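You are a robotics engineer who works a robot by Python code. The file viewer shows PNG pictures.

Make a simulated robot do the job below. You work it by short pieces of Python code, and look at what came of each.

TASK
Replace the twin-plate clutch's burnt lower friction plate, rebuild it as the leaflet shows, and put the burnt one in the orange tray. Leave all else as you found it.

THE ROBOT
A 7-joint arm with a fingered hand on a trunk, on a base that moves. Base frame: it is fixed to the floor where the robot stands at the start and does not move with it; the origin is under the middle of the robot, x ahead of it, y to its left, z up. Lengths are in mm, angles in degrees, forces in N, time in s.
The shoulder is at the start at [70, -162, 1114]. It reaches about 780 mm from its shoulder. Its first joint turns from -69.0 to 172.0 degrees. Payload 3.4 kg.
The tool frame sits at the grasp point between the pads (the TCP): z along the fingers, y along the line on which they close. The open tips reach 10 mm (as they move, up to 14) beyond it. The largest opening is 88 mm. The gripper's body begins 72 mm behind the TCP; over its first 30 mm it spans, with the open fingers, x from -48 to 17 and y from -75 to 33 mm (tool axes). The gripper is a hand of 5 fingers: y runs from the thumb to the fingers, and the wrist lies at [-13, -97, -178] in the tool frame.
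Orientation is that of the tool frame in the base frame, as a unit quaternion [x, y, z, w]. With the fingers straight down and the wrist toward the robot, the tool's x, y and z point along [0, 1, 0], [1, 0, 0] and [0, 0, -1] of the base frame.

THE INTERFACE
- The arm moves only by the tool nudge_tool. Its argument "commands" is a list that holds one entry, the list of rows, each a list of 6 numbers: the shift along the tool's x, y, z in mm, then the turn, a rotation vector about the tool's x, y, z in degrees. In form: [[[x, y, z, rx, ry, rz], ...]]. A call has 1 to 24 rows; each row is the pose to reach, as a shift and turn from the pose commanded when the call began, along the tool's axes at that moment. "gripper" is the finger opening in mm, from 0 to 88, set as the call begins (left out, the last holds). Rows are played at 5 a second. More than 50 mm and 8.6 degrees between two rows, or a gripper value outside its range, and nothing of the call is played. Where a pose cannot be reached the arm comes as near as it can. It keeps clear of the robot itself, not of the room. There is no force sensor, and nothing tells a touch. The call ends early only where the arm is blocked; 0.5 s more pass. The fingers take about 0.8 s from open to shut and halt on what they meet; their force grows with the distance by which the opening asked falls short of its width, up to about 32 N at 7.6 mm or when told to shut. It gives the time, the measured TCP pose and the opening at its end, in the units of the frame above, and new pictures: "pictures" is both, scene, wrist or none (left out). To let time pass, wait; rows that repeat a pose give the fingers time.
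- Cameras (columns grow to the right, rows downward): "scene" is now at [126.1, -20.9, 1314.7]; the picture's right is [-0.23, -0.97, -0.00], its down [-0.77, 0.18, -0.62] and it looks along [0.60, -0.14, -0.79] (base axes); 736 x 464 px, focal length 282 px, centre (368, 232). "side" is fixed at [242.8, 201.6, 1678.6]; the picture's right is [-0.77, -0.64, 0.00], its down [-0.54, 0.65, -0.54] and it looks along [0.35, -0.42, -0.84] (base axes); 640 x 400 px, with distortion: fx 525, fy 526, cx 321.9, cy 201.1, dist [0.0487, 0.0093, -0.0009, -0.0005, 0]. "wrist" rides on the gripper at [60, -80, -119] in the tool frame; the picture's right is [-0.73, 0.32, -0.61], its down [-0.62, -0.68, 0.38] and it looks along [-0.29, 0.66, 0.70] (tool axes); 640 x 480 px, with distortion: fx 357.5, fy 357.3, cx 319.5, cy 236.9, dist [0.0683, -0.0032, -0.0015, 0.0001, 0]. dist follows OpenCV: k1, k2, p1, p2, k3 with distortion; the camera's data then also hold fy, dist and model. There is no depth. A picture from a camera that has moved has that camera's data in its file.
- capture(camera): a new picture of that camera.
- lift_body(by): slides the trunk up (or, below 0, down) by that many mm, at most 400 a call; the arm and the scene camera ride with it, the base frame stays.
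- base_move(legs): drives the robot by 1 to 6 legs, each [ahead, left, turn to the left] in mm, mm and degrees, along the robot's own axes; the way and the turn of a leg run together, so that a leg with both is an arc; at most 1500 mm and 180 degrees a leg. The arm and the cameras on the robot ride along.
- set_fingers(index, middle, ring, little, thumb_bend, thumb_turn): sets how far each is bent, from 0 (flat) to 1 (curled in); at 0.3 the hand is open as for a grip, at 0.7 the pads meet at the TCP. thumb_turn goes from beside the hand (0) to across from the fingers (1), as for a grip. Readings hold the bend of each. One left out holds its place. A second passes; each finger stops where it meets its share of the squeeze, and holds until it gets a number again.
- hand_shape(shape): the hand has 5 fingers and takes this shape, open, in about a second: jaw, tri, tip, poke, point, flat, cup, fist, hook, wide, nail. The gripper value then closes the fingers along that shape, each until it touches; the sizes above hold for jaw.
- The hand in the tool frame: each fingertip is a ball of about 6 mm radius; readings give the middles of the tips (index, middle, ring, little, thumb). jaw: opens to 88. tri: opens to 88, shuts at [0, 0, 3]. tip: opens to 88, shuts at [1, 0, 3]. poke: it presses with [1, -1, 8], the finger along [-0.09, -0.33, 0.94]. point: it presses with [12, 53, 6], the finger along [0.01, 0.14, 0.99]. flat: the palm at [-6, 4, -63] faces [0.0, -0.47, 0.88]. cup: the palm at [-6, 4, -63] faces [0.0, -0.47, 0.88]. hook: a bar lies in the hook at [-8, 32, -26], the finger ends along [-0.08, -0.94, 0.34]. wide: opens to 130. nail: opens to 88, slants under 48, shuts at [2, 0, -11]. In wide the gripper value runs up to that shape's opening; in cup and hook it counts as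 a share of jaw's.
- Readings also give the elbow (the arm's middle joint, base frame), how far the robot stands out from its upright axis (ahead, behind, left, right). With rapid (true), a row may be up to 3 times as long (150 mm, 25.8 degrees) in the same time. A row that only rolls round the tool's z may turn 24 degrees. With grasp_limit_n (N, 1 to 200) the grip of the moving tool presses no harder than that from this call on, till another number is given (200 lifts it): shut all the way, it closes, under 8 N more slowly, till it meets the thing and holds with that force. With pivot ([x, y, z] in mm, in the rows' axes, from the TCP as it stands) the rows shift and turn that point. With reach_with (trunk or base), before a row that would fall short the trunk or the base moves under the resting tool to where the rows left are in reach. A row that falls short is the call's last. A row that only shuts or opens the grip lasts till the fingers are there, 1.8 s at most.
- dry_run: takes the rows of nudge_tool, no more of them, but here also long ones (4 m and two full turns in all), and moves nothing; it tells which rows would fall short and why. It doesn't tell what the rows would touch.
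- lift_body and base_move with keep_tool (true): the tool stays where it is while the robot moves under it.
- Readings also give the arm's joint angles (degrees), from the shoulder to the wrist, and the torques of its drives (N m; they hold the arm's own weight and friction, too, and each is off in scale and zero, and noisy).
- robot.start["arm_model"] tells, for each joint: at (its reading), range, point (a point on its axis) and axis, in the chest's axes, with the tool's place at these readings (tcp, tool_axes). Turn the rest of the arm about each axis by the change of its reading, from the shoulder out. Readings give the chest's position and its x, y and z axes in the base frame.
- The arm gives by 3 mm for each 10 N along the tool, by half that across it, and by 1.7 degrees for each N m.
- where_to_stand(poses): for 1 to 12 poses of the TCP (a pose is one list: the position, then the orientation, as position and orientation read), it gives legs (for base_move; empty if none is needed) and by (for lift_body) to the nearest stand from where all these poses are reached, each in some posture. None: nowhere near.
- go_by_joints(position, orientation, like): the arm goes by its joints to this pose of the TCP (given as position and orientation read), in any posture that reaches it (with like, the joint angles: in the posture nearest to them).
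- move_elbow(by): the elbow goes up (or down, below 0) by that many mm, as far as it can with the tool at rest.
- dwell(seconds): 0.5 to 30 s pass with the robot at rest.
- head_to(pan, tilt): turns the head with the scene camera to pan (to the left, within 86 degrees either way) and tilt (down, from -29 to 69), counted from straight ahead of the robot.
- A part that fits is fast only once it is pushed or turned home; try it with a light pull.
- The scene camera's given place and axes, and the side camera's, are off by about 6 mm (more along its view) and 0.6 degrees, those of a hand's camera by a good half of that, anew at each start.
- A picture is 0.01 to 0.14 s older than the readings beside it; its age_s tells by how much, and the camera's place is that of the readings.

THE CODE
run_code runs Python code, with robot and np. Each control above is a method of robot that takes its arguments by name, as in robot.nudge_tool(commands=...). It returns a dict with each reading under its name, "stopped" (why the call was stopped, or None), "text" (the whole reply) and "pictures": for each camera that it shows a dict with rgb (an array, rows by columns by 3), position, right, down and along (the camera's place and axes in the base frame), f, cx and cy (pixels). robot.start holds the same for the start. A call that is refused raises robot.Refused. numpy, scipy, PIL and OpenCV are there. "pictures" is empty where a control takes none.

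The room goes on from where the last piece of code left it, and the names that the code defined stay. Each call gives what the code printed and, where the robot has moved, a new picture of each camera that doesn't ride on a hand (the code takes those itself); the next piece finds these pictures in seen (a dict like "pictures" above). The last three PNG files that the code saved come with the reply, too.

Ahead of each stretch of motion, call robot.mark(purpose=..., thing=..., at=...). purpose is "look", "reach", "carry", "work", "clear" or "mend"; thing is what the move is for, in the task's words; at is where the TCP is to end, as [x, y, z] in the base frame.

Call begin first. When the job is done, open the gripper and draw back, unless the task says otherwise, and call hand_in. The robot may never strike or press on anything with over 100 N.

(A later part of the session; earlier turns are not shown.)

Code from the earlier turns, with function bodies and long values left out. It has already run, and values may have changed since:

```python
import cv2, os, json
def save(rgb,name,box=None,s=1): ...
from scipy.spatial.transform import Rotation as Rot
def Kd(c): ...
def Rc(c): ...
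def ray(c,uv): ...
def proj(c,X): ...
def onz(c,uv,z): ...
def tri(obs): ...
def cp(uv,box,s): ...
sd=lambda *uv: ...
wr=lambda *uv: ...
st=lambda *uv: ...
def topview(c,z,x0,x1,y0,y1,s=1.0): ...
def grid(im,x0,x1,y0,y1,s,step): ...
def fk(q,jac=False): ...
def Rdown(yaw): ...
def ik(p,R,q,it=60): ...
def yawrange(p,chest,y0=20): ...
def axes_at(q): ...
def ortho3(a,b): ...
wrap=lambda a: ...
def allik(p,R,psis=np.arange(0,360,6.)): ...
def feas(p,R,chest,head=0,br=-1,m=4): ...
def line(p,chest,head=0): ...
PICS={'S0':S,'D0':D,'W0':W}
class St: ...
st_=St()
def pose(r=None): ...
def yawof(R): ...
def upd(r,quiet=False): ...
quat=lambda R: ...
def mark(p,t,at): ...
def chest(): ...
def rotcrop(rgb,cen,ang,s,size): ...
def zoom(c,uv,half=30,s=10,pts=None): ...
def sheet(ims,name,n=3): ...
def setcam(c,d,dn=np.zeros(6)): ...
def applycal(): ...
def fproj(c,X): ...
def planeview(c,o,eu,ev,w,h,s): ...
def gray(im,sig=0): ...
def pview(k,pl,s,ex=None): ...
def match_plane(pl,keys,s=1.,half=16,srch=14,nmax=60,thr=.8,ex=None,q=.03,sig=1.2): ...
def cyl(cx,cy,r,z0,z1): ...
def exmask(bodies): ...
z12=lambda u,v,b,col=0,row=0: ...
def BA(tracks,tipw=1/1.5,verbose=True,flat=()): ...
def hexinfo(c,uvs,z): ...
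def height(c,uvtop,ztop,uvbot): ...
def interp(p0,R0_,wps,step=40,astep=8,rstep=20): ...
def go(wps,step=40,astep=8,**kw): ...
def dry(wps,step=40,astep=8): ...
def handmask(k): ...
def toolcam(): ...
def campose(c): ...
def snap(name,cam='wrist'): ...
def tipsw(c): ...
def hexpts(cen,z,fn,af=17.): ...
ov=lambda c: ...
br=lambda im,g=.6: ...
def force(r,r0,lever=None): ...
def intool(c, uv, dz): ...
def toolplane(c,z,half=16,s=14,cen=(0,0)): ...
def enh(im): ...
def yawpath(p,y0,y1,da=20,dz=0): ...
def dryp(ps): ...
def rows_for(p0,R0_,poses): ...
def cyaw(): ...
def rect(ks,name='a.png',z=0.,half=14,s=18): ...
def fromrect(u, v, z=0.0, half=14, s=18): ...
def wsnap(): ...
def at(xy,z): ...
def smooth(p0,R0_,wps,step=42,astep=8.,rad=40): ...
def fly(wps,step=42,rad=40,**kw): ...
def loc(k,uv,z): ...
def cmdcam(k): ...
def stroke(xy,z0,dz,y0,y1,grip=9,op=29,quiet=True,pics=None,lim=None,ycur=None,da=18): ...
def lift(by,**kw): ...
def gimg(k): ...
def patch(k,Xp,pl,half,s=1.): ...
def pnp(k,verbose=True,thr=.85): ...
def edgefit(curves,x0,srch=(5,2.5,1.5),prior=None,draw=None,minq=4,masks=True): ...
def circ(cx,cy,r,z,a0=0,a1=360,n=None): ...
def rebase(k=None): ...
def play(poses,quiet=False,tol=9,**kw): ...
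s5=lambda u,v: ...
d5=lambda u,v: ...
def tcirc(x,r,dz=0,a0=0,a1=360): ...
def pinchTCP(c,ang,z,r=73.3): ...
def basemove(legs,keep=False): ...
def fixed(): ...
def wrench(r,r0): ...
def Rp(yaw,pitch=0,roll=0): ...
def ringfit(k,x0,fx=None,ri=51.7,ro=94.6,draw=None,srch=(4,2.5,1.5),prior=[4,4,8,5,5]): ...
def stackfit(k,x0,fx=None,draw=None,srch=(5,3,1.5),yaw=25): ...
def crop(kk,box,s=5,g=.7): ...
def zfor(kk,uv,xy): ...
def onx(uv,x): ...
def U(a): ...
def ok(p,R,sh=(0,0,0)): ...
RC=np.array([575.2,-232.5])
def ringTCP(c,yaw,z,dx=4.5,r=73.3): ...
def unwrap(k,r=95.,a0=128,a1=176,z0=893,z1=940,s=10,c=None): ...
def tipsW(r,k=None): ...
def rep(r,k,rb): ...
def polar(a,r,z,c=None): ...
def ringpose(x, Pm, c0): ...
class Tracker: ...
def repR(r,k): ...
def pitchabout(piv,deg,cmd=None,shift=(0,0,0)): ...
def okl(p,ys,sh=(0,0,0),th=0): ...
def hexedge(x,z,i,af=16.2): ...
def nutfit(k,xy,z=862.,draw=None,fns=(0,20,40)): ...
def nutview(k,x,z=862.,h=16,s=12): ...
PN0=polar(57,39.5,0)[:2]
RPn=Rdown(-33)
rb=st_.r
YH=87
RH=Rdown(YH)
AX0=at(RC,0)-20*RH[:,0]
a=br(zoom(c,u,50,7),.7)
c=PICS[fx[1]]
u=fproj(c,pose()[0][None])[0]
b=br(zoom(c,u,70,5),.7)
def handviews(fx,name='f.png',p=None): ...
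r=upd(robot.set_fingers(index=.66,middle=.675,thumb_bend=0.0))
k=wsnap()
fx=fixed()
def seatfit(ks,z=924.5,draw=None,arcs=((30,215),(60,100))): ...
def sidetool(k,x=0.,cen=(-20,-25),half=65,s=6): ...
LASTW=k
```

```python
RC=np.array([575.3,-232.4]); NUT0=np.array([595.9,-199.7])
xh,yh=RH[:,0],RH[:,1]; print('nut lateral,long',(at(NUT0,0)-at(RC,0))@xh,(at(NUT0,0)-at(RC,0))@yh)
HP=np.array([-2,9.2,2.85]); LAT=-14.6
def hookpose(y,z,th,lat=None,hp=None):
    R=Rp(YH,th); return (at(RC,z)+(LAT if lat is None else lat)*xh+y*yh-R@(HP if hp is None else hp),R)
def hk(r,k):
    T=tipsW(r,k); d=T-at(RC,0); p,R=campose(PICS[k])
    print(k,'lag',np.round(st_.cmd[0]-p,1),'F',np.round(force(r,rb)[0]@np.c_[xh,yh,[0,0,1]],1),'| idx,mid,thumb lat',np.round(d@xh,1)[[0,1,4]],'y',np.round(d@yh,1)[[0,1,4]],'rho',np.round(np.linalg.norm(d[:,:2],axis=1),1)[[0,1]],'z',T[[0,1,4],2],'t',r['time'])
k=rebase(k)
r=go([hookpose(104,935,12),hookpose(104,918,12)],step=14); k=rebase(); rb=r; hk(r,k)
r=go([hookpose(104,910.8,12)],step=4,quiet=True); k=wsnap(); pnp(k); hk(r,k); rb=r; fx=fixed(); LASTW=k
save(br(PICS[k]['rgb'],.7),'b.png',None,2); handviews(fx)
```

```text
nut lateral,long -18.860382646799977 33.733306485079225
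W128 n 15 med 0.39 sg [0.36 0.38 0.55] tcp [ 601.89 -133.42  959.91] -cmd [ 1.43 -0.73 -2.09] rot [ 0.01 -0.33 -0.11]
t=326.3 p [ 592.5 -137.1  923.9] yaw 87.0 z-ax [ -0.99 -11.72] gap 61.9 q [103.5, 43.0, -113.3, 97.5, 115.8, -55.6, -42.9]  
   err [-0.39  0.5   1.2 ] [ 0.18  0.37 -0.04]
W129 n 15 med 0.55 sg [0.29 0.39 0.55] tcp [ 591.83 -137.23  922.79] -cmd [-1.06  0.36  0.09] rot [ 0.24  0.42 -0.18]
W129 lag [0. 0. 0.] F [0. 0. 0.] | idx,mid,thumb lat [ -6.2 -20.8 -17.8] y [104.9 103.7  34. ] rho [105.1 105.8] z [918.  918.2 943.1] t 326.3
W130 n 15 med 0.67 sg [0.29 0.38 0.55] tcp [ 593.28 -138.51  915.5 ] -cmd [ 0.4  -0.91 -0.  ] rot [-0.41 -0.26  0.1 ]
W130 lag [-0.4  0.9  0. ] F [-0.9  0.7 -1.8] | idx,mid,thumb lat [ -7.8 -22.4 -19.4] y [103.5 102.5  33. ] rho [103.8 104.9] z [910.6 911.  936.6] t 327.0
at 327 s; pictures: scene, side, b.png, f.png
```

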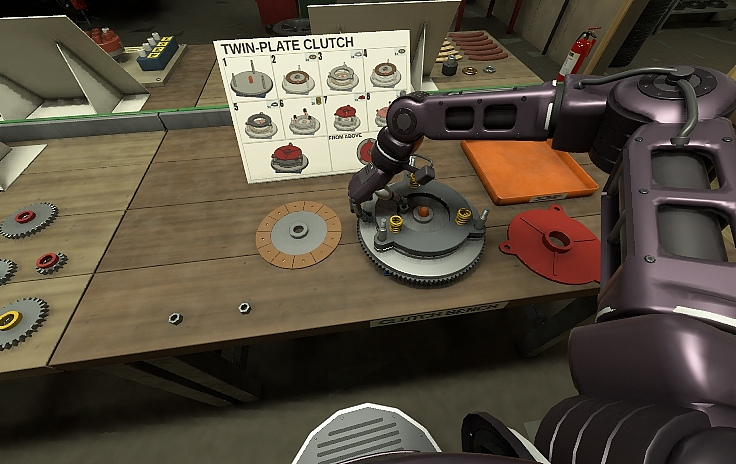

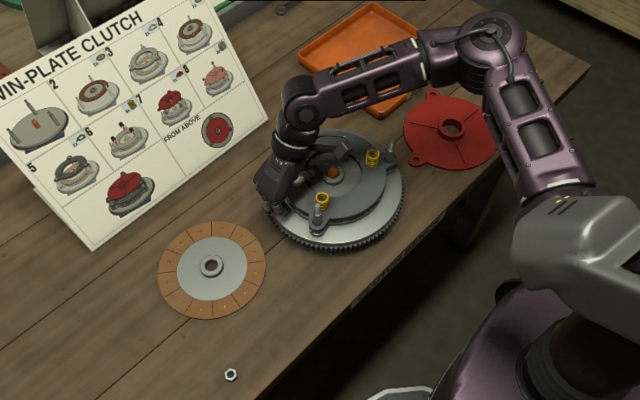

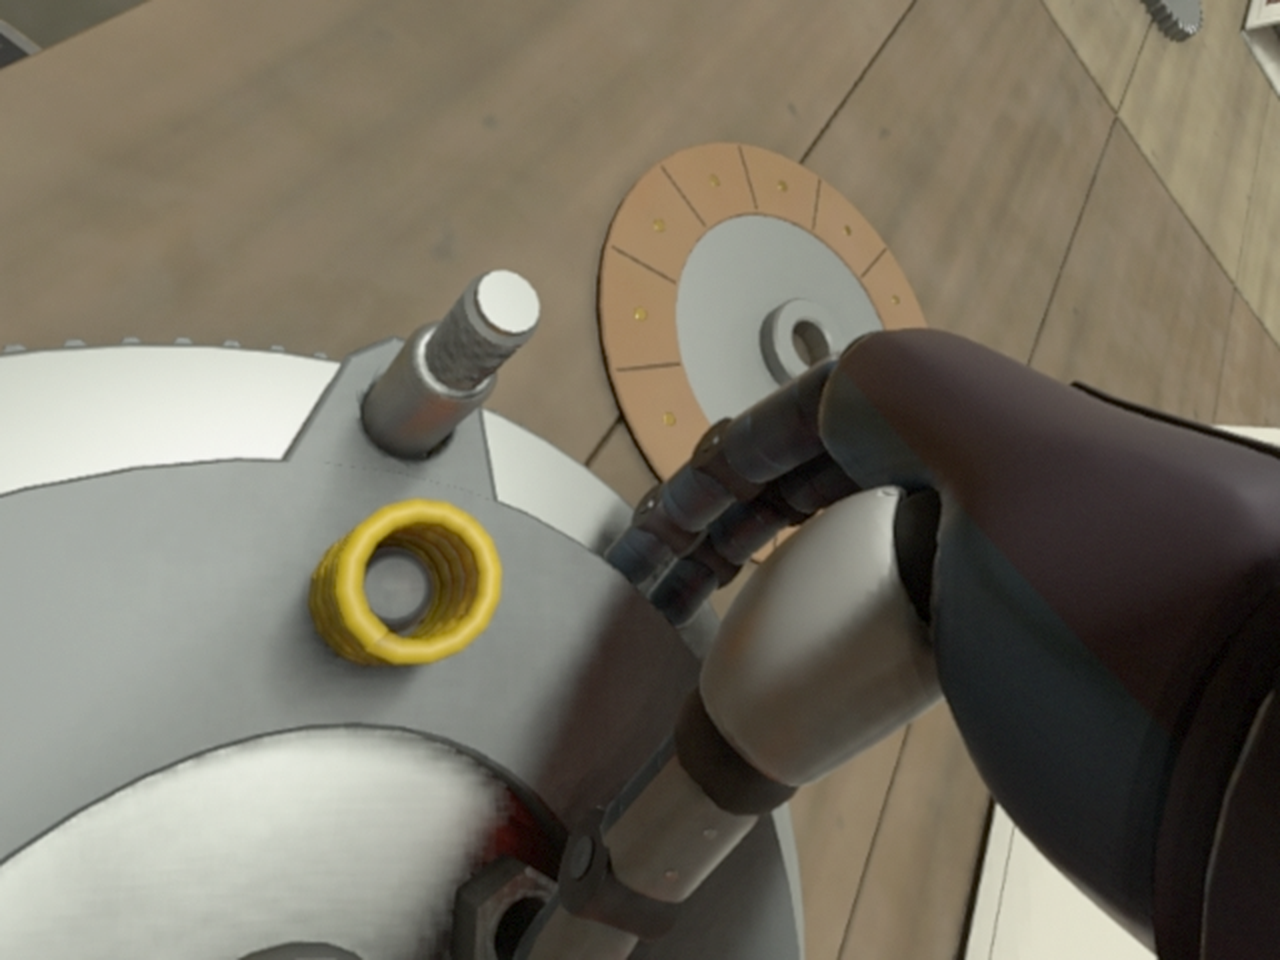

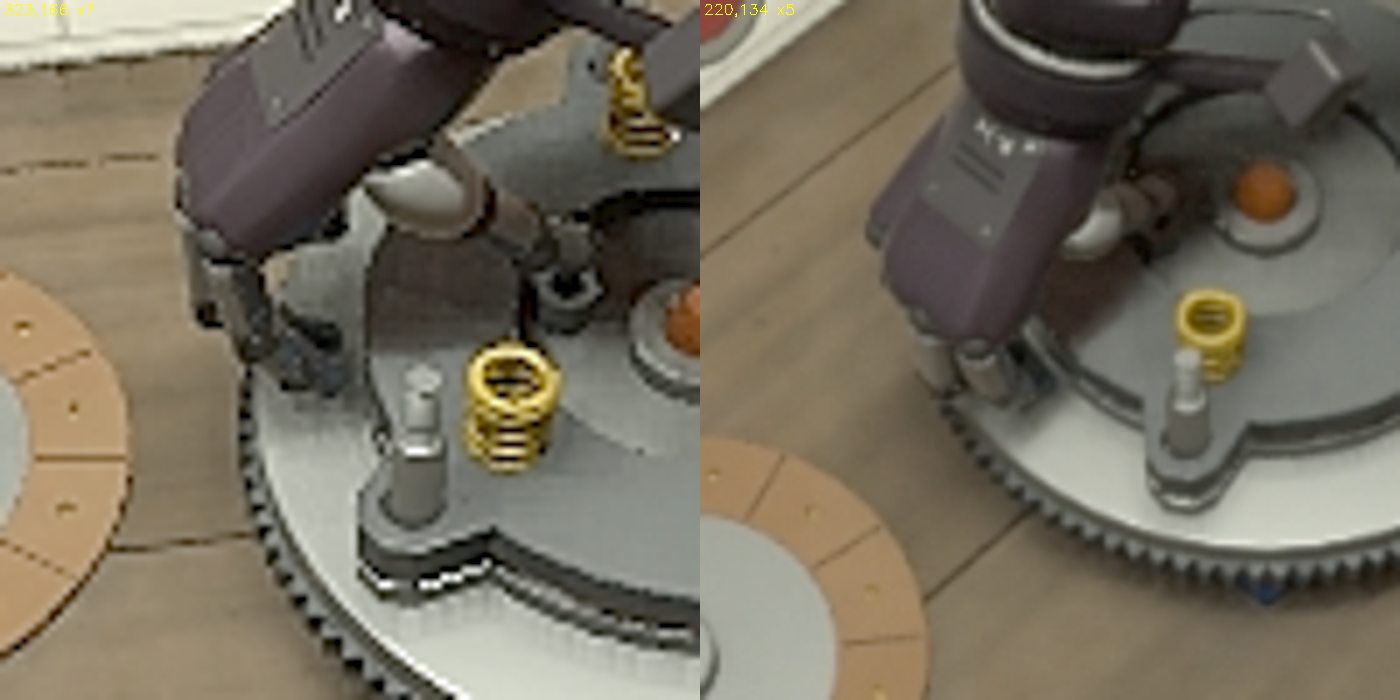

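```python
kref=k; c=PICS[kref]
def pz(uv,z): return onz(c,np.array(uv,float)/2,z)
ptsW=[pz(u,853.5) for u in [(641,314),(669,419),(658,226),(714,181),(783,186),(848,230),(618,370),(613,248),(664,167),(741,147),(680,364),(703,227),(752,215)]]+[pz(u,850) for u in [(443,246),(489,121),(600,455),(845,100),(885,132),(150,30)]]
ptsW+=[pz(u,975.5) for u in [(480,300),(508,272),(538,305),(510,332)]]+[pz(u,955) for u in [(430,375),(465,393)]]+[pz(u,895) for u in [(75,343),(130,340),(183,341),(235,345),(280,350)]]
ptsR=[pz(u,924.5) for u in [(285,460),(497,501),(340,362),(395,341),(310,415),(490,460),(200,465),(100,480),(30,491),(545,524),(580,545),(350,724),(250,738),(150,778),(60,834),(440,741)]]
ptsR+=[pz(u,952) for u in [(342,590),(420,505),(495,570),(415,660),(375,640),(365,535),(470,525),(470,635)]]+[pz((398,590),933)]
TW=Tracker(kref,ptsW,at(RC,919)); TR=Tracker(kref,ptsR,at(RC,919))
def relfit(k,x0=None):
    xw,ew=TW.fit(k,np.zeros(6)); c=PICS[k]
    # move the camera so that the still world fits
    Rw=Rot.from_rotvec(np.radians(TW.x[3:])).as_matrix(); c['position']=Rw.T@(c['position']-TW.c0-TW.x[:3])+TW.c0
    for n in ('right','down','along'): c[n]=Rw.T@c[n]
    x,e=TR.fit(k,x0); return x,e,ew
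def lifts(x,az=70,r=52): return [round(float((ringpose(x,polar(a,rr,919)[None],TR.c0)[0]-polar(a,rr,919))[2]),1) for a,rr in ((az,95),(az,r),(az+180,92))]
def step(poses,x0=None,**kw):
    global LASTW
    r=play(poses,quiet=True,tol=20,**kw); k=wsnap(); pnp(k,False); x,e,ew=relfit(k,x0); hk(r,k); print('   ring',x,e,ew,'lift outer,inner,far',lifts(x)); LASTW=k; return r,k
mark('work','pressure plate',hookpose(92,929,-7)[0])
r,k=step([hookpose(y,910.8,12) for y in (99,95,91,91)])
```

```text
W131 lag [-1.3 -2.7 -1.5] F [ 1.4 -8.2  1. ] | idx,mid,thumb lat [ -8.5 -22.  -20.2] y [96.8 95.  23.6] rho [97.2 97.5] z [911.6 910.9 937.9] t 328.3
   ring [ 0.03 -0.15  0.57 -0.11 -0.02  0.04] 0.095 0.064 lift outer,inner,far [0.4, 0.5, 0.7]
at 328 s; pictures: scene, side
```

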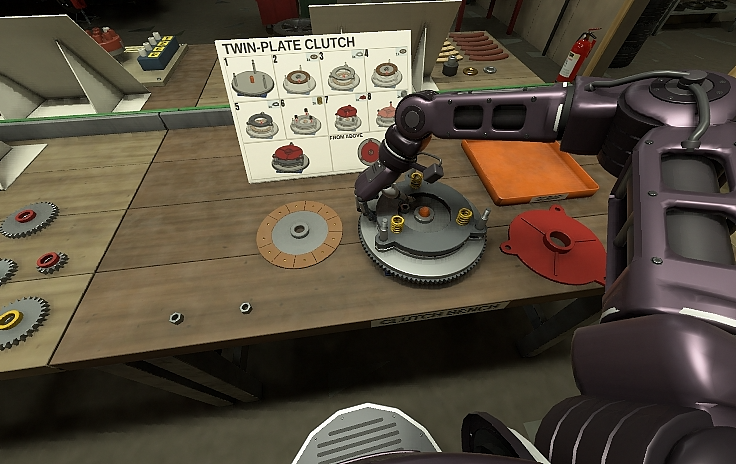

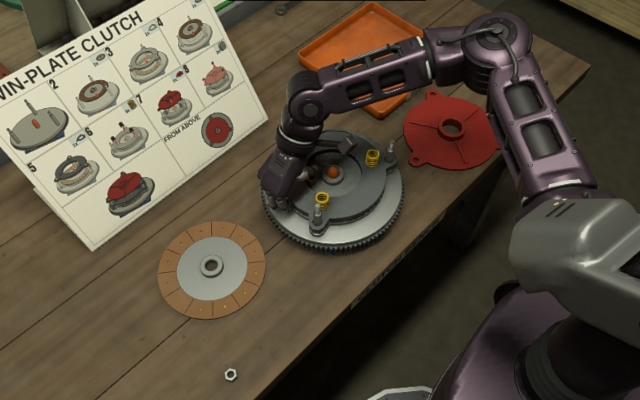

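```python
r,k=step([hookpose(90.5,913.5,10.5),hookpose(90,916.5,8.5),hookpose(90,919.5,6.5),hookpose(90,922,5),hookpose(90,922,5)],x0=[0,0,2.5,1.5,-.5,0])
save(br(PICS[k]['rgb'],.7),'b.png',None,1.5)
```

```text
W132 lag [-0.6 -3.7  1.5] F [ 2.6 -9.9  4.5] | idx,mid,thumb lat [ -7.7 -25.6 -20. ] y [96.7 94.  21.1] rho [97.  97.4] z [920.1 921.4 937.6] t 329.9
   ring [-0.67 -2.12  1.74 -0.13 -0.22 -0.04] 0.195 0.103 lift outer,inner,far [1.7, 1.7, 1.8]
at 330 s; pictures: scene, side, b.png
```

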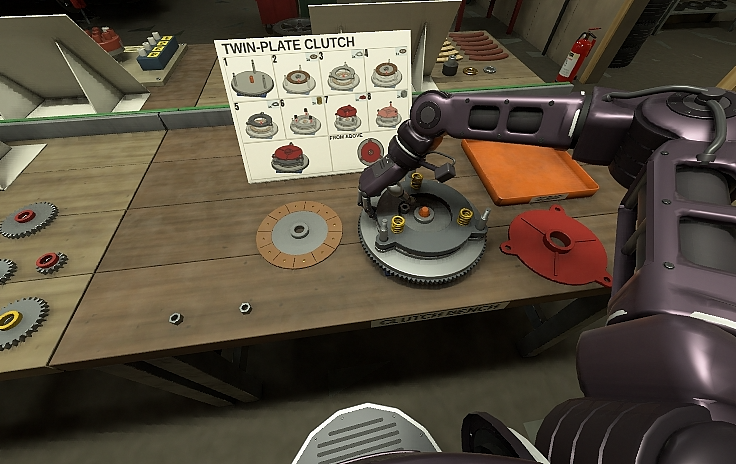

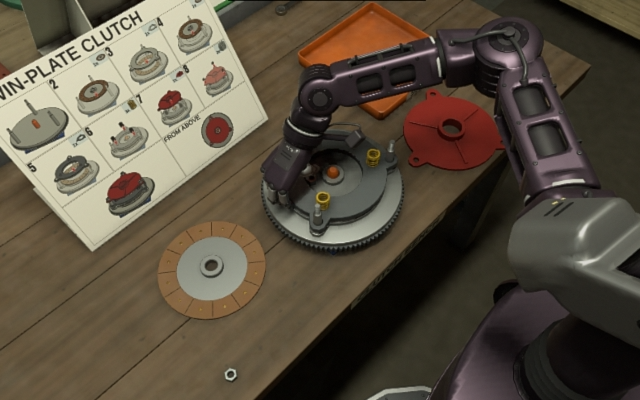

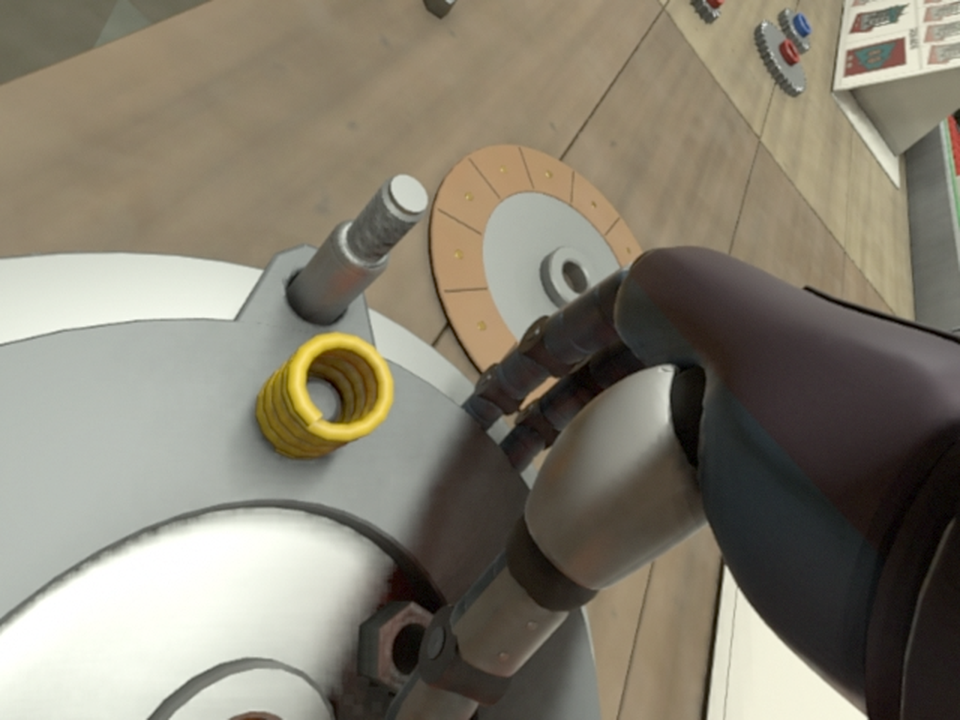

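```python
fx0=fx; fx=fixed()
t=[]
for kk in (fx0[1],fx[1]):
    c=PICS[kk]; u=fproj(c,np.array([[560,-150,925.]]))[0]; t.append(br(zoom(c,u,40,9),.7))
for kk in (fx0[0],fx[0]):
    c=PICS[kk]; u=fproj(c,np.array([[560,-150,925.]]))[0]; t.append(br(zoom(c,u,30,12),.7))
sheet(t,'f.png',2)
```

```text
at 330 s; pictures: f.png
```

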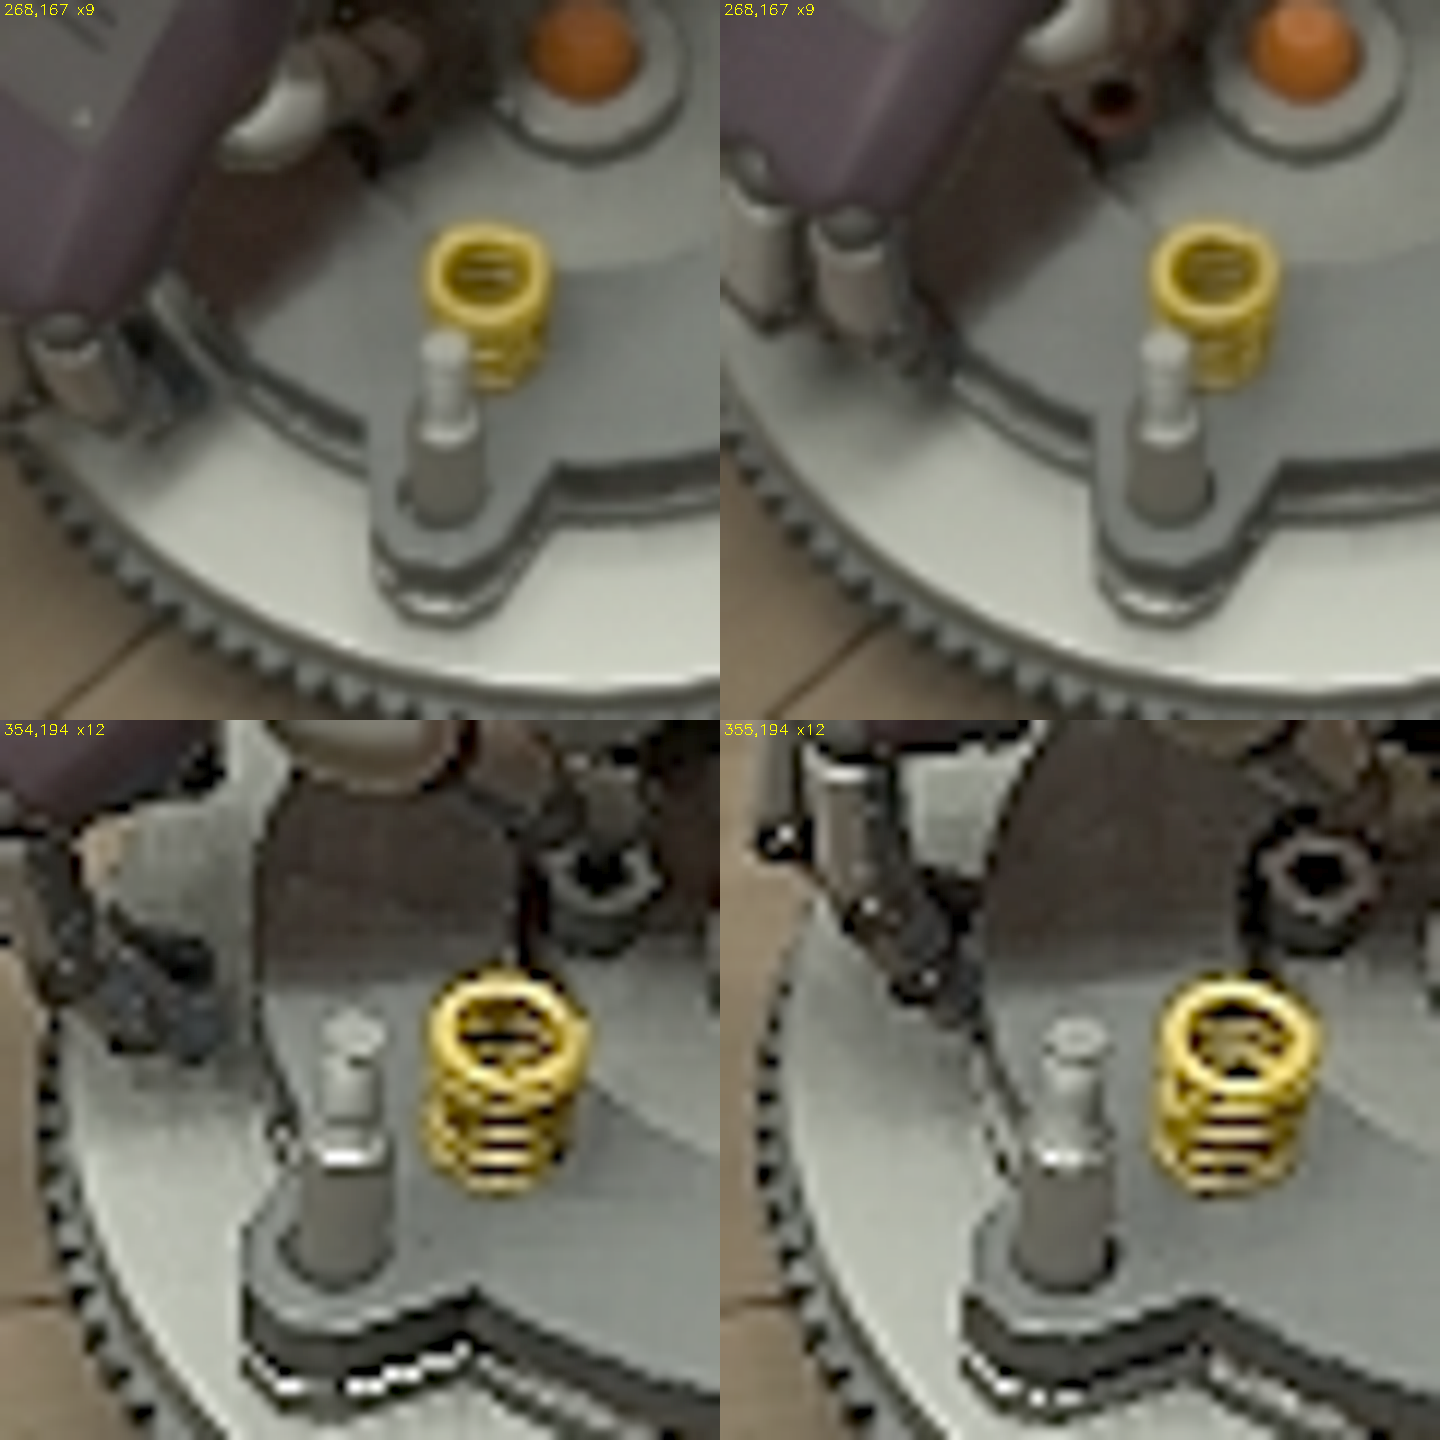

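```python
mark('mend','pressure plate',st_.cmd[0]-[0,0,11])
r=upd(robot.set_fingers(index=.575,middle=.59),True); T=np.array(r['fingertips']); print(T[[0,1,4]],r['bend']); HP=(T[0]+T[1])/2
k=wsnap(); pnp(k,False); relfit(k,np.zeros(6)); hk(r,k)
r,k=step([hookpose(100,916,4.5),hookpose(99.5,911.5,4.5),hookpose(99.5,910.5,4.5),hookpose(99.5,910.5,4.5)],x0=[0,-1.3,0,0,0,0]); rb=r
save(br(PICS[k]['rgb'],.7),'b.png',None,1.5)
```

```text
[[  4.9  20.8   4.2]
 [-10.4  18.5   2.7]
 [ -6.4 -64.8  -7.3]] [0.56, 0.59, 0.95, 0.96, 0.0, 1.0]
W133 lag [-0.3  0.2  0.1] F [0.5 0.2 0.4] | idx,mid,thumb lat [ -7.8 -23.1 -19.6] y [101.1  99.   17.2] rho [101.4 101.7] z [919.3 921.1 939.1] t 330.9
W134 lag [ 0.   0.1 -0.7] F [ 1.3 -1.2  1.1] | idx,mid,thumb lat [ -6.9 -20.9 -18.7] y [100.4  97.7  16.3] rho [100.6  99.9] z [910.1 912.1 929.1] t 331.8
   ring [-0.62 -2.31  2.17 -0.05 -0.15  0.12] 0.226 0.127 lift outer,inner,far [2.2, 2.2, 2.2]
at 332 s; pictures: scene, side, b.png
```

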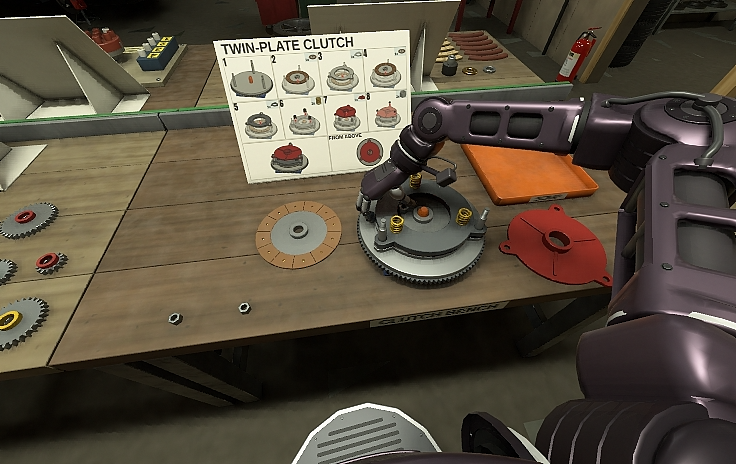

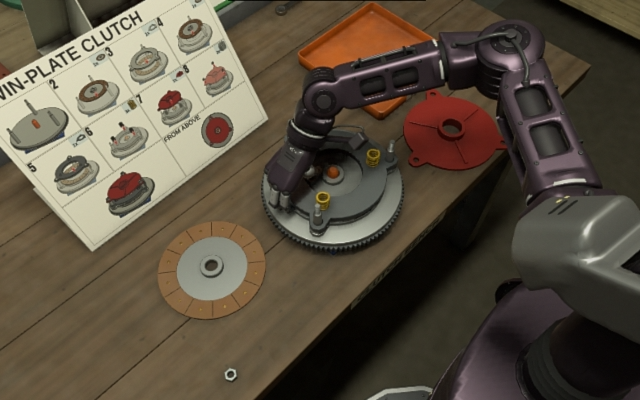

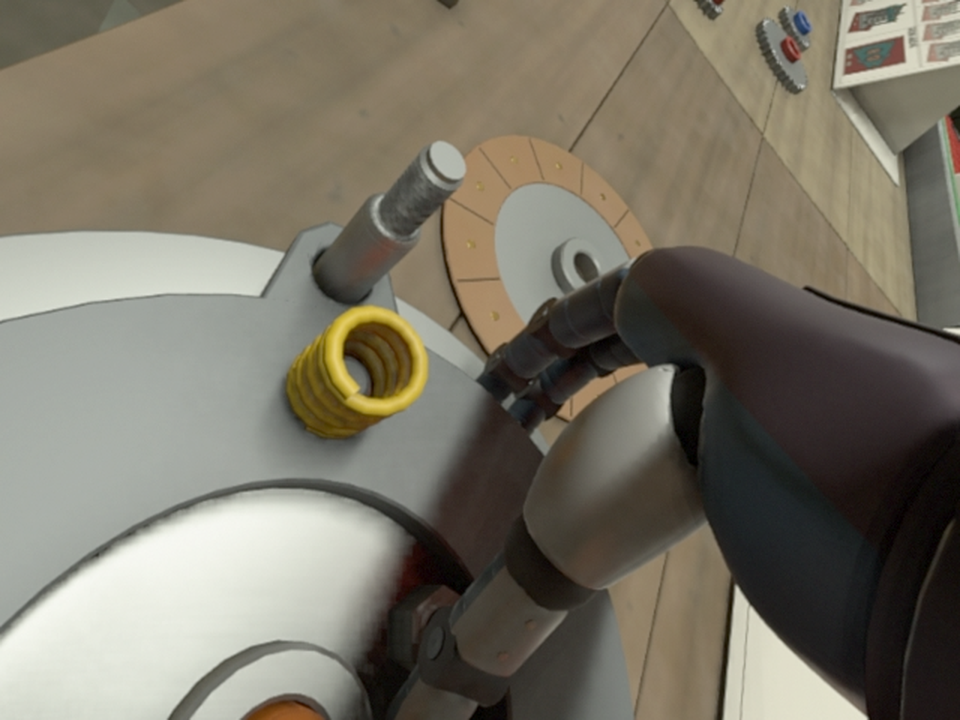

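```python
class TrackerH(Tracker):
    def __init__(s,k,Pm,c0):
        s.k=k; s.P=np.array(Pm,float); s.c0=np.array(c0,float); s.x=np.zeros(6)
        c=PICS[k]; g=np.arange(-4,4.1,1.); gu,gv=np.meshgrid(g,g)
        s.Q=np.array([onz(c,fproj(c,X[None])[0]+np.c_[gu.ravel(),gv.ravel()],X[2]) for X in s.P])
kref=k; c=PICS[kref]
def pz(uv,z,s=1.5): return onz(c,np.array(uv,float)/s,z)
ptsW=[pz(u,853.5) for u in [(472,244),(495,316),(480,187),(514,160),(558,167),(603,197),(450,283),(497,277),(500,225),(532,140),(545,183),(580,155)]]+[pz(u,850) for u in [(383,85),(600,110),(650,35),(100,45),(30,65),(250,170)]]
ptsW+=[pz(u,975.5) for u in [(444,143),(463,160),(428,160)]]+[pz(u,896.5) for u in [(60,234),(140,233),(220,241)]]
ptsR=[pz(u,924.5) for u in [(264,297),(300,235),(283,265),(200,294),(110,301),(30,315),(330,224),(445,355),(465,370),(300,479),(220,489),(140,520),(60,580),(370,491)]]
ptsR+=[pz(u,952) for u in [(332,360),(372,311),(424,355),(380,411),(352,397),(345,322),(408,325),(412,395)]]
TW=TrackerH(kref,ptsW,at(RC,919)); TR=TrackerH(kref,ptsR,at(RC,919))
def fstep(x0=None,**kw):
    global LASTW
    r=upd(robot.set_fingers(**kw),True); k=wsnap(); pnp(k,False); x,e,ew=relfit(k,x0); hk(r,k); print('   ring',x,e,ew,'lift outer,inner,far',lifts(x),'bend',r['bend'],np.array(r['fingertips'])[[0,1,4]].tolist()); LASTW=k; return r,k
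mark('work','pressure plate',hookpose(96,929,-7)[0])
r,k=fstep(index=.72,middle=.73)
```

```text
W135 lag [-1.1 -7.2 -0.1] F [  3.1 -14.4   5.5] | idx,mid,thumb lat [ -6.6 -22.7 -20.2] y [94.9 91.9 23. ] rho [95.1 94.7] z [911.8 915.3 928.2] t 333.1
   ring [-0.07  0.07 -0.22  0.08 -0.14 -0.1 ] 0.077 0.052 lift outer,inner,far [-0.0, -0.1, -0.4] bend [0.69, 0.71, 0.95, 0.96, 0.03, 1.0] [[5.9, 7.8, 3.1], [-10.2, 4.4, 0.0], [-7.1, -65.4, -7.0]]
at 334 s; pictures: scene, side
```

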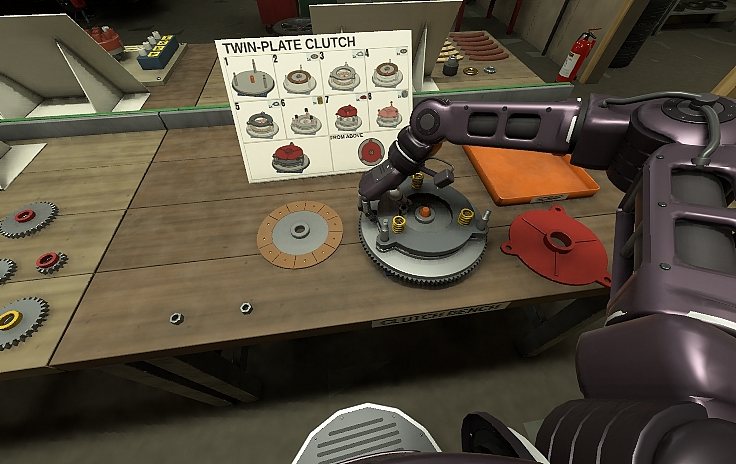

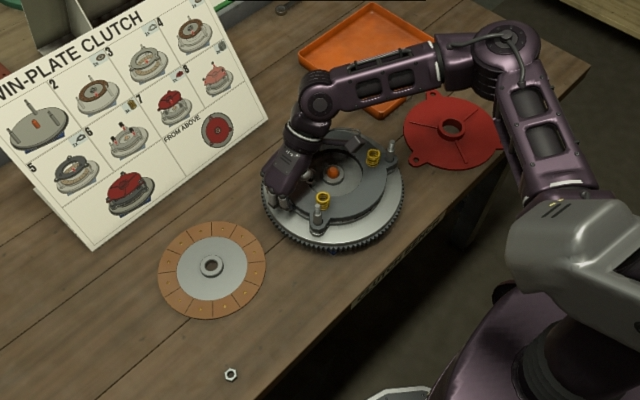

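```python
TP=np.array([-6.5,-65,-7.2]); c0=st_.cmd
r,k=step([pitchabout(TP,a,c0,shift=-yh*d+[0,0,h]) for a,d,h in ((-1.5,1,.5),(-3,2,1),(-4.5,2.5,1.5),(-4.5,2.5,1.5))],x0=[0,0,1,.6,-.2,0]); print(r['bend'],r['fingertips'][:2])
```

```text
W136 lag [-1.5 -9.3  3. ] F [  3.6 -17.2   7.9] | idx,mid,thumb lat [ -6.8 -22.9 -20.5] y [96.9 94.1 25.1] rho [97.1 96.9] z [915.5 917.9 925.1] t 334.8
   ring [ 0.06  0.8  -0.69  0.24  0.06  0.07] 0.059 0.054 lift outer,inner,far [-0.3, -0.5, -1.0]
[0.67, 0.71, 0.95, 0.96, 0.0, 1.0] [[6.0, 9.2, 3.4], [-10.1, 6.2, 1.2]]
at 335 s; pictures: scene, side
```

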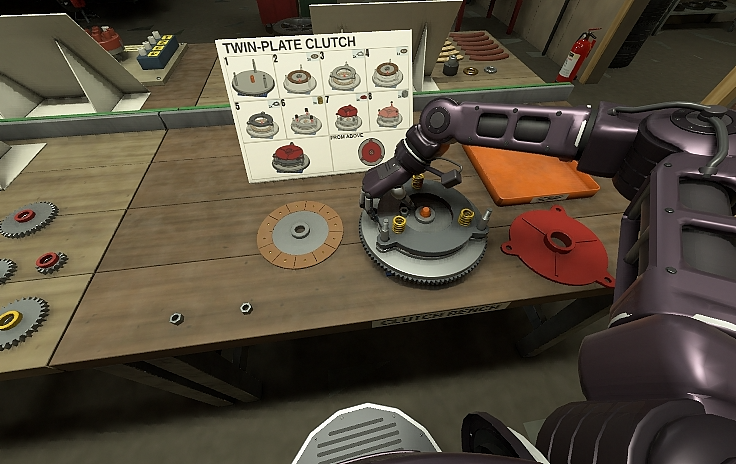

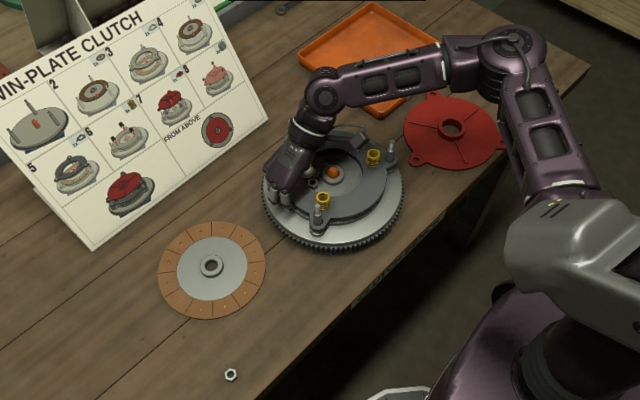

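```python
mark('mend','pressure plate',st_.cmd[0]+6*yh)
r=play([(st_.cmd[0]+5*yh,st_.cmd[1])],quiet=True,tol=20)
r=upd(robot.set_fingers(index=.595,middle=.61),True); T=np.array(r['fingertips']); print(T[[0,1,4]],r['bend']); HP=np.array([-2.2,16.5,3.2])
r,k=step([hookpose(100,914,4.5),hookpose(99.5,910,4.5),hookpose(99.5,908.5,4.5),hookpose(99.5,908.5,4.5)],x0=np.zeros(6)); rb=r; print(pose()[0]-campose(PICS[k])[0])
r,k=step([hookpose(96.5,908.5,4.5),hookpose(94,908.5,4.5),hookpose(94,908.5,4.5)],x0=np.zeros(6))
r,k=fstep(index=.665,middle=.68)
```

```text
[[  5.3  17.7   3.6]
 [ -9.7  15.5   2.5]
 [ -6.4 -64.6  -5.9]] [0.59, 0.61, 0.95, 0.96, 0.0, 1.0]
W137 lag [-0.5  0.1 -0.8] F [-1.5  2.4 -2. ] | idx,mid,thumb lat [ -7.4 -22.5 -19.8] y [100.5  98.5  19.4] rho [100.8 101. ] z [908.7 910.  925.1] t 337.7
   ring [-0.08  0.26 -0.55  0.22 -0.04 -0.03] 0.051 0.043 lift outer,inner,far [-0.2, -0.3, -0.9]
[-0.22  1.47 -0.19]
W138 lag [-0.3 -1.8 -1. ] F [ 1.4 -4.4  1.2] | idx,mid,thumb lat [ -6.9 -22.5 -19.5] y [97.4 95.4 15.8] rho [97.6 98. ] z [909.4 909.2 925.2] t 338.8
   ring [-0.08  0.15 -0.37  0.15  0.02 -0.  ] 0.04 0.049 lift outer,inner,far [-0.1, -0.2, -0.6]
W139 lag [-0.9 -5.5 -4. ] F [  1.7 -10.1  -2.8] | idx,mid,thumb lat [ -6.  -22.  -19.7] y [95.8 94.5 19.8] rho [96. 97.] z [911.  910.6 927.7] t 339.9
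   ring [-0.02  0.15 -0.41  0.17 -0.04  0.01] 0.049 0.05 lift outer,inner,far [-0.1, -0.3, -0.7] bend [0.61, 0.63, 0.95, 0.96, 0.0, 1.0] [[7.0, 13.0, 4.9], [-9.0, 11.5, 5.6], [-6.2, -64.3, -5.8]]
at 340 s; pictures: scene, side
```

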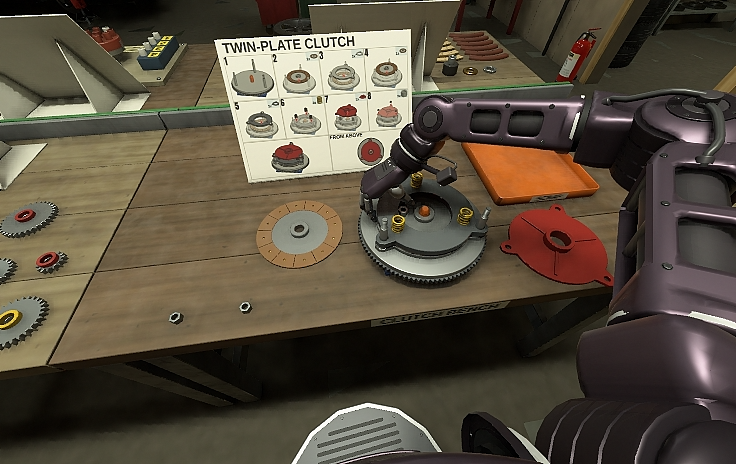

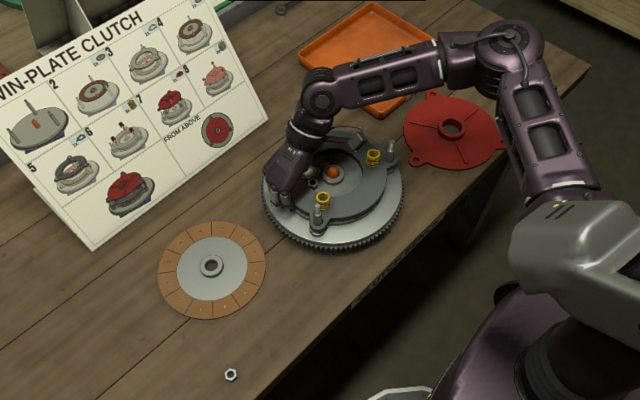

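```python
mark('work','pressure plate',st_.cmd[0]+[0,0,22])
c0=st_.cmd
r,k=step([(c0[0]-yh*d+[0,0,h],c0[1]) for d,h in ((2,0),(3,2),(3,4),(3,6),(3,6))],x0=[0,0,0,0,0,0]); print(r['bend'],r['fingertips'][:2])
```

```text
W140 lag [-1.1 -5.9  0.2] F [  2.2 -12.8   4. ] | idx,mid,thumb lat [ -7.  -22.2 -19.9] y [95.2 93.2 17.3] rho [95.5 95.8] z [911.1 910.4 929.8] t 341.1
   ring [-0.08  0.08 -0.24  0.16 -0.11 -0.04] 0.045 0.054 lift outer,inner,far [0.1, -0.1, -0.5]
[0.58, 0.61, 0.95, 0.96, 0.0, 1.0] [[6.0, 15.0, 6.5], [-9.1, 12.9, 7.4]]
at 341 s; pictures: scene, side
```

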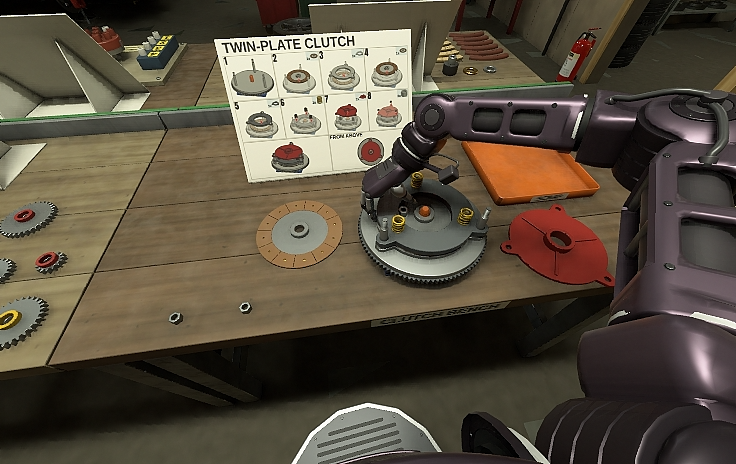

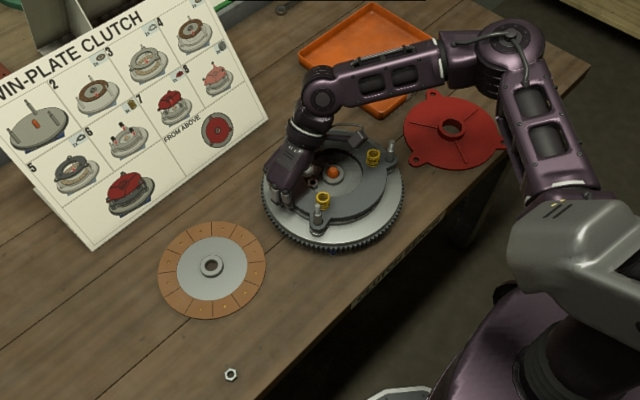

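```python
c0=st_.cmd
r,k=step([(c0[0]-yh*d+[0,0,h],c0[1]) for d,h in ((1,2),(1.5,4),(2,6),(2,6))],x0=[0,0,.5,.4,-.1,0]); print(r['bend'],r['fingertips'][:2])
```

```text
W141 lag [-1.1 -5.2  3. ] F [  4.4 -13.2   9.7] | idx,mid,thumb lat [ -5.6 -22.  -20.9] y [96.3 93.  14.1] rho [96.5 95.5] z [914.4 912.1 932.8] t 342.3
   ring [-0.13  0.05 -0.28  0.2  -0.11 -0.09] 0.043 0.057 lift outer,inner,far [0.1, -0.1, -0.6]
[0.54, 0.57, 0.95, 0.96, 0.0, 1.0] [[7.5, 18.9, 5.9], [-8.8, 15.6, 8.6]]
at 342 s; pictures: scene, side
```

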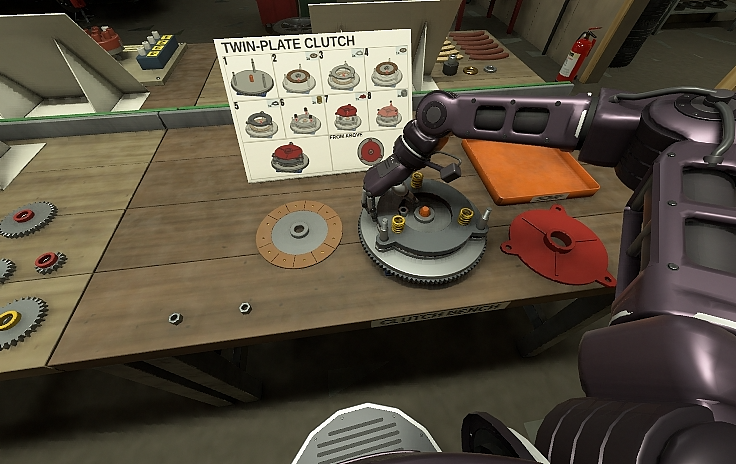

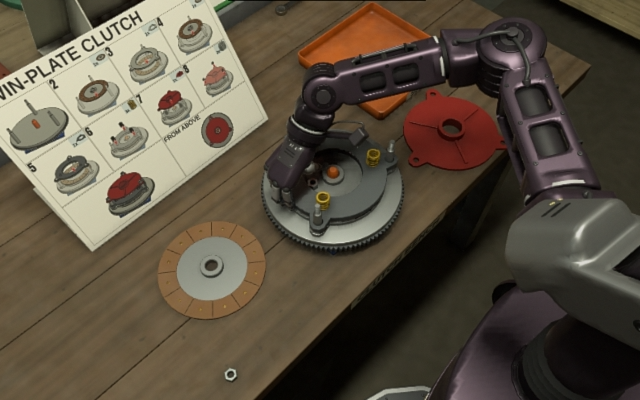

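```python
mark('mend','nut',at(NUT0,925))
c0=st_.cmd
r=play([(c0[0]+yh*d+[0,0,h],c0[1]) for d,h in ((5,-3),(10,-3),(13,0))],quiet=True,tol=20)
r=upd(robot.set_fingers(index=.55,middle=.55,thumb_bend=.15),True)
c0=st_.cmd
r=fly([(c0[0]+[0,0,25],c0[1],13),(at(c0[0][:2]+[0,-10],1000),Rdown(75)),(at(NUT0,1005),Rdown(-20))],step=36,rad=20)
r=upd(robot.hand_shape(shape='tip'),True)
r=play([st_.cmd],quiet=True,gripper=24)
r=fly([(at(NUT0,970),RPn),(at(NUT0,946),RPn,12)],step=24); k=wsnap(); pnp(k); print(r['fingertips'])
x,sc=nutfit(k,NUT0,924.4,fns=(27,)); print(x,sc); sheet([nutview(k,x,924.4)],'a.png',1); save(br(PICS[k]['rgb'],.8),'b.png',None,1.5)
```

```text
t=348.1 p [ 596.7 -198.2 1008.2] yaw -19.7 z-ax [ 0.29 -0.22] gap 68.2 q [125.6, 47.7, -123.6, 123.8, 67.6, -74.5, 97.5]  
   err [0.8 1.5 3.2] [-0.22 -0.29  0.3 ]
t=352.0 p [ 596.8 -197.8  947.4] yaw -32.6 z-ax [ 0.27 -0.25] gap 21.9 q [121.6, 39.1, -133.1, 122.7, 62.7, -74.2, 119.7]  
   err [0.9 1.9 1.4] [-0.25 -0.26  0.39]
W142 n 36 med 0.23 sg [0.35 0.39 0.41] tcp [ 595.62 -198.41  948.24] -cmd [-0.28  1.29  2.24] rot [-0.23 -0.33  0.35]
[[-0.1, 17.3, 2.8], [-6.8, -2.6, -38.4], [-20.8, -6.1, -45.3], [-30.6, -5.9, -52.5], [-0.2, -19.4, 3.8]]
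[ 595.  -199.7   28. ] 9.84
at 352 s; pictures: scene, side, a.png, b.png
```

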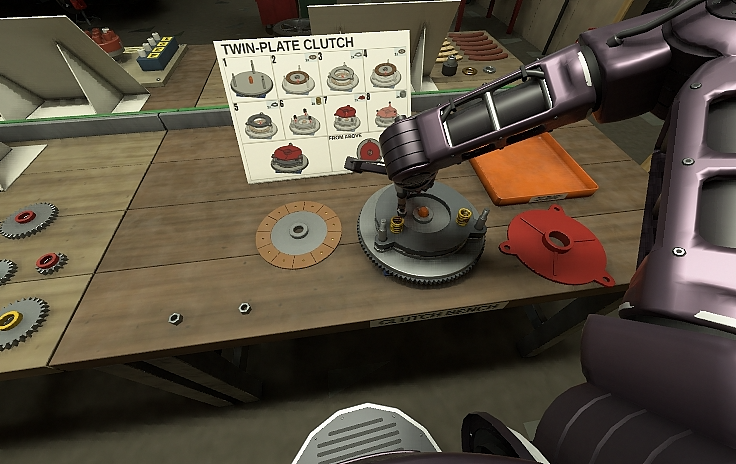

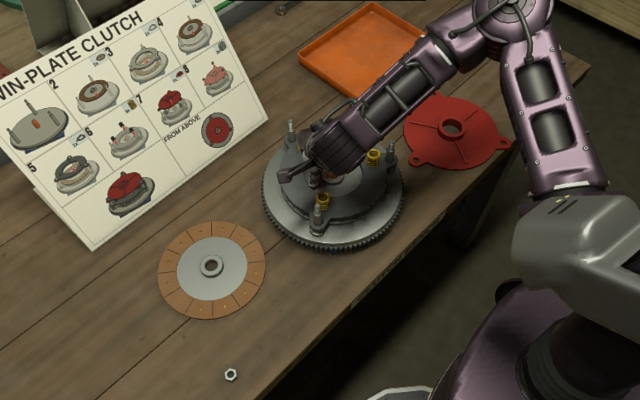

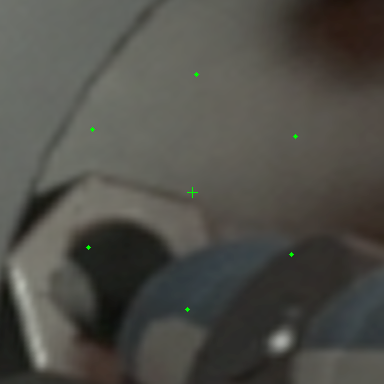

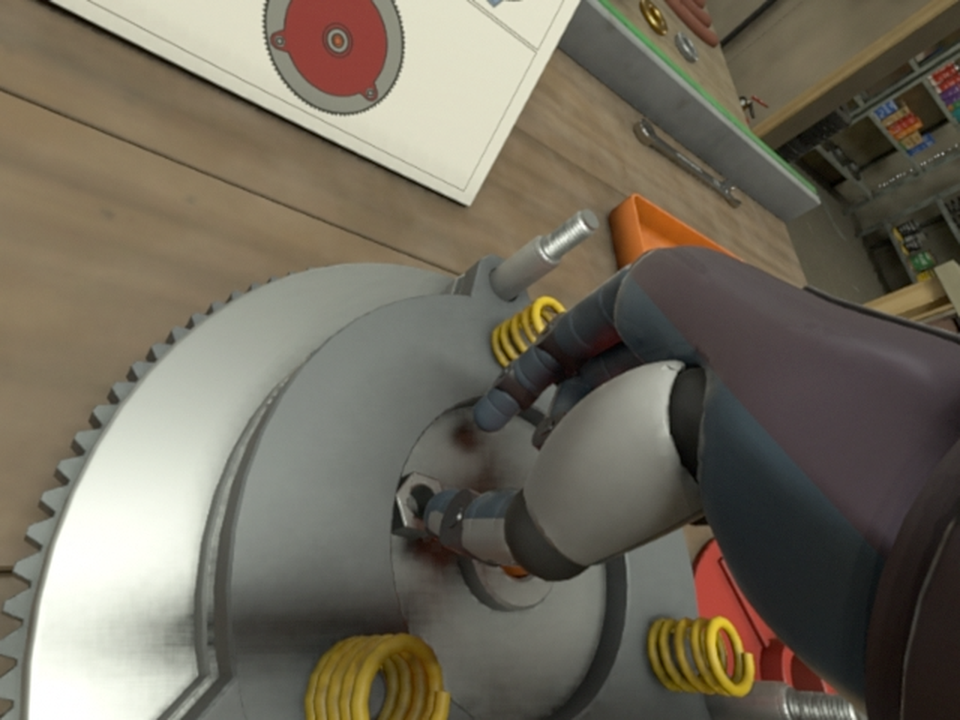

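```python
x,sc=nutfit(k,[587.4,-193.9],924.4,fns=(46.5,)); print(x,sc)
N1=np.array([587.4,-193.9]); RP1=Rp(-13.5,5); G1=N1-1.2*Rdown(-13.5)[:2,0]
st_.cmd=(st_.cmd[0]+[0,1.4,2.0],st_.cmd[1])
mark('reach','nut',at(G1,924.3))
r=go([(at(G1,941),RP1),(at(G1,935),RP1)],step=8,gripper=26); k=wsnap(); pnp(k); rect([k],'a.png',z=10.,half=20,s=14)
print(seatfit([k],arcs=((-60,120),(20,100))))
```

```text
[ 587.2 -193.1   44.1] 3.01
t=353.3 p [ 588.9 -195.3  933.7] yaw -13.0 z-ax [-4.63  0.85] gap 24.5 q [116.7, 48.4, -127.8, 123.3, 60.4, -65.7, 95.6]  
   err [ 1.78 -0.23 -1.3 ] [-0.27 -0.24  0.51]
W143 n 26 med 0.29 sg [0.3  0.34 0.27] tcp [ 587.91 -196.08  934.61] -cmd [ 0.79 -1.01 -0.39] rot [-0.22 -0.27  0.41]
(array([ 575.12, -233.66]), '6:0.26 10:0.16')
at 353 s; pictures: scene, side, a.png
```

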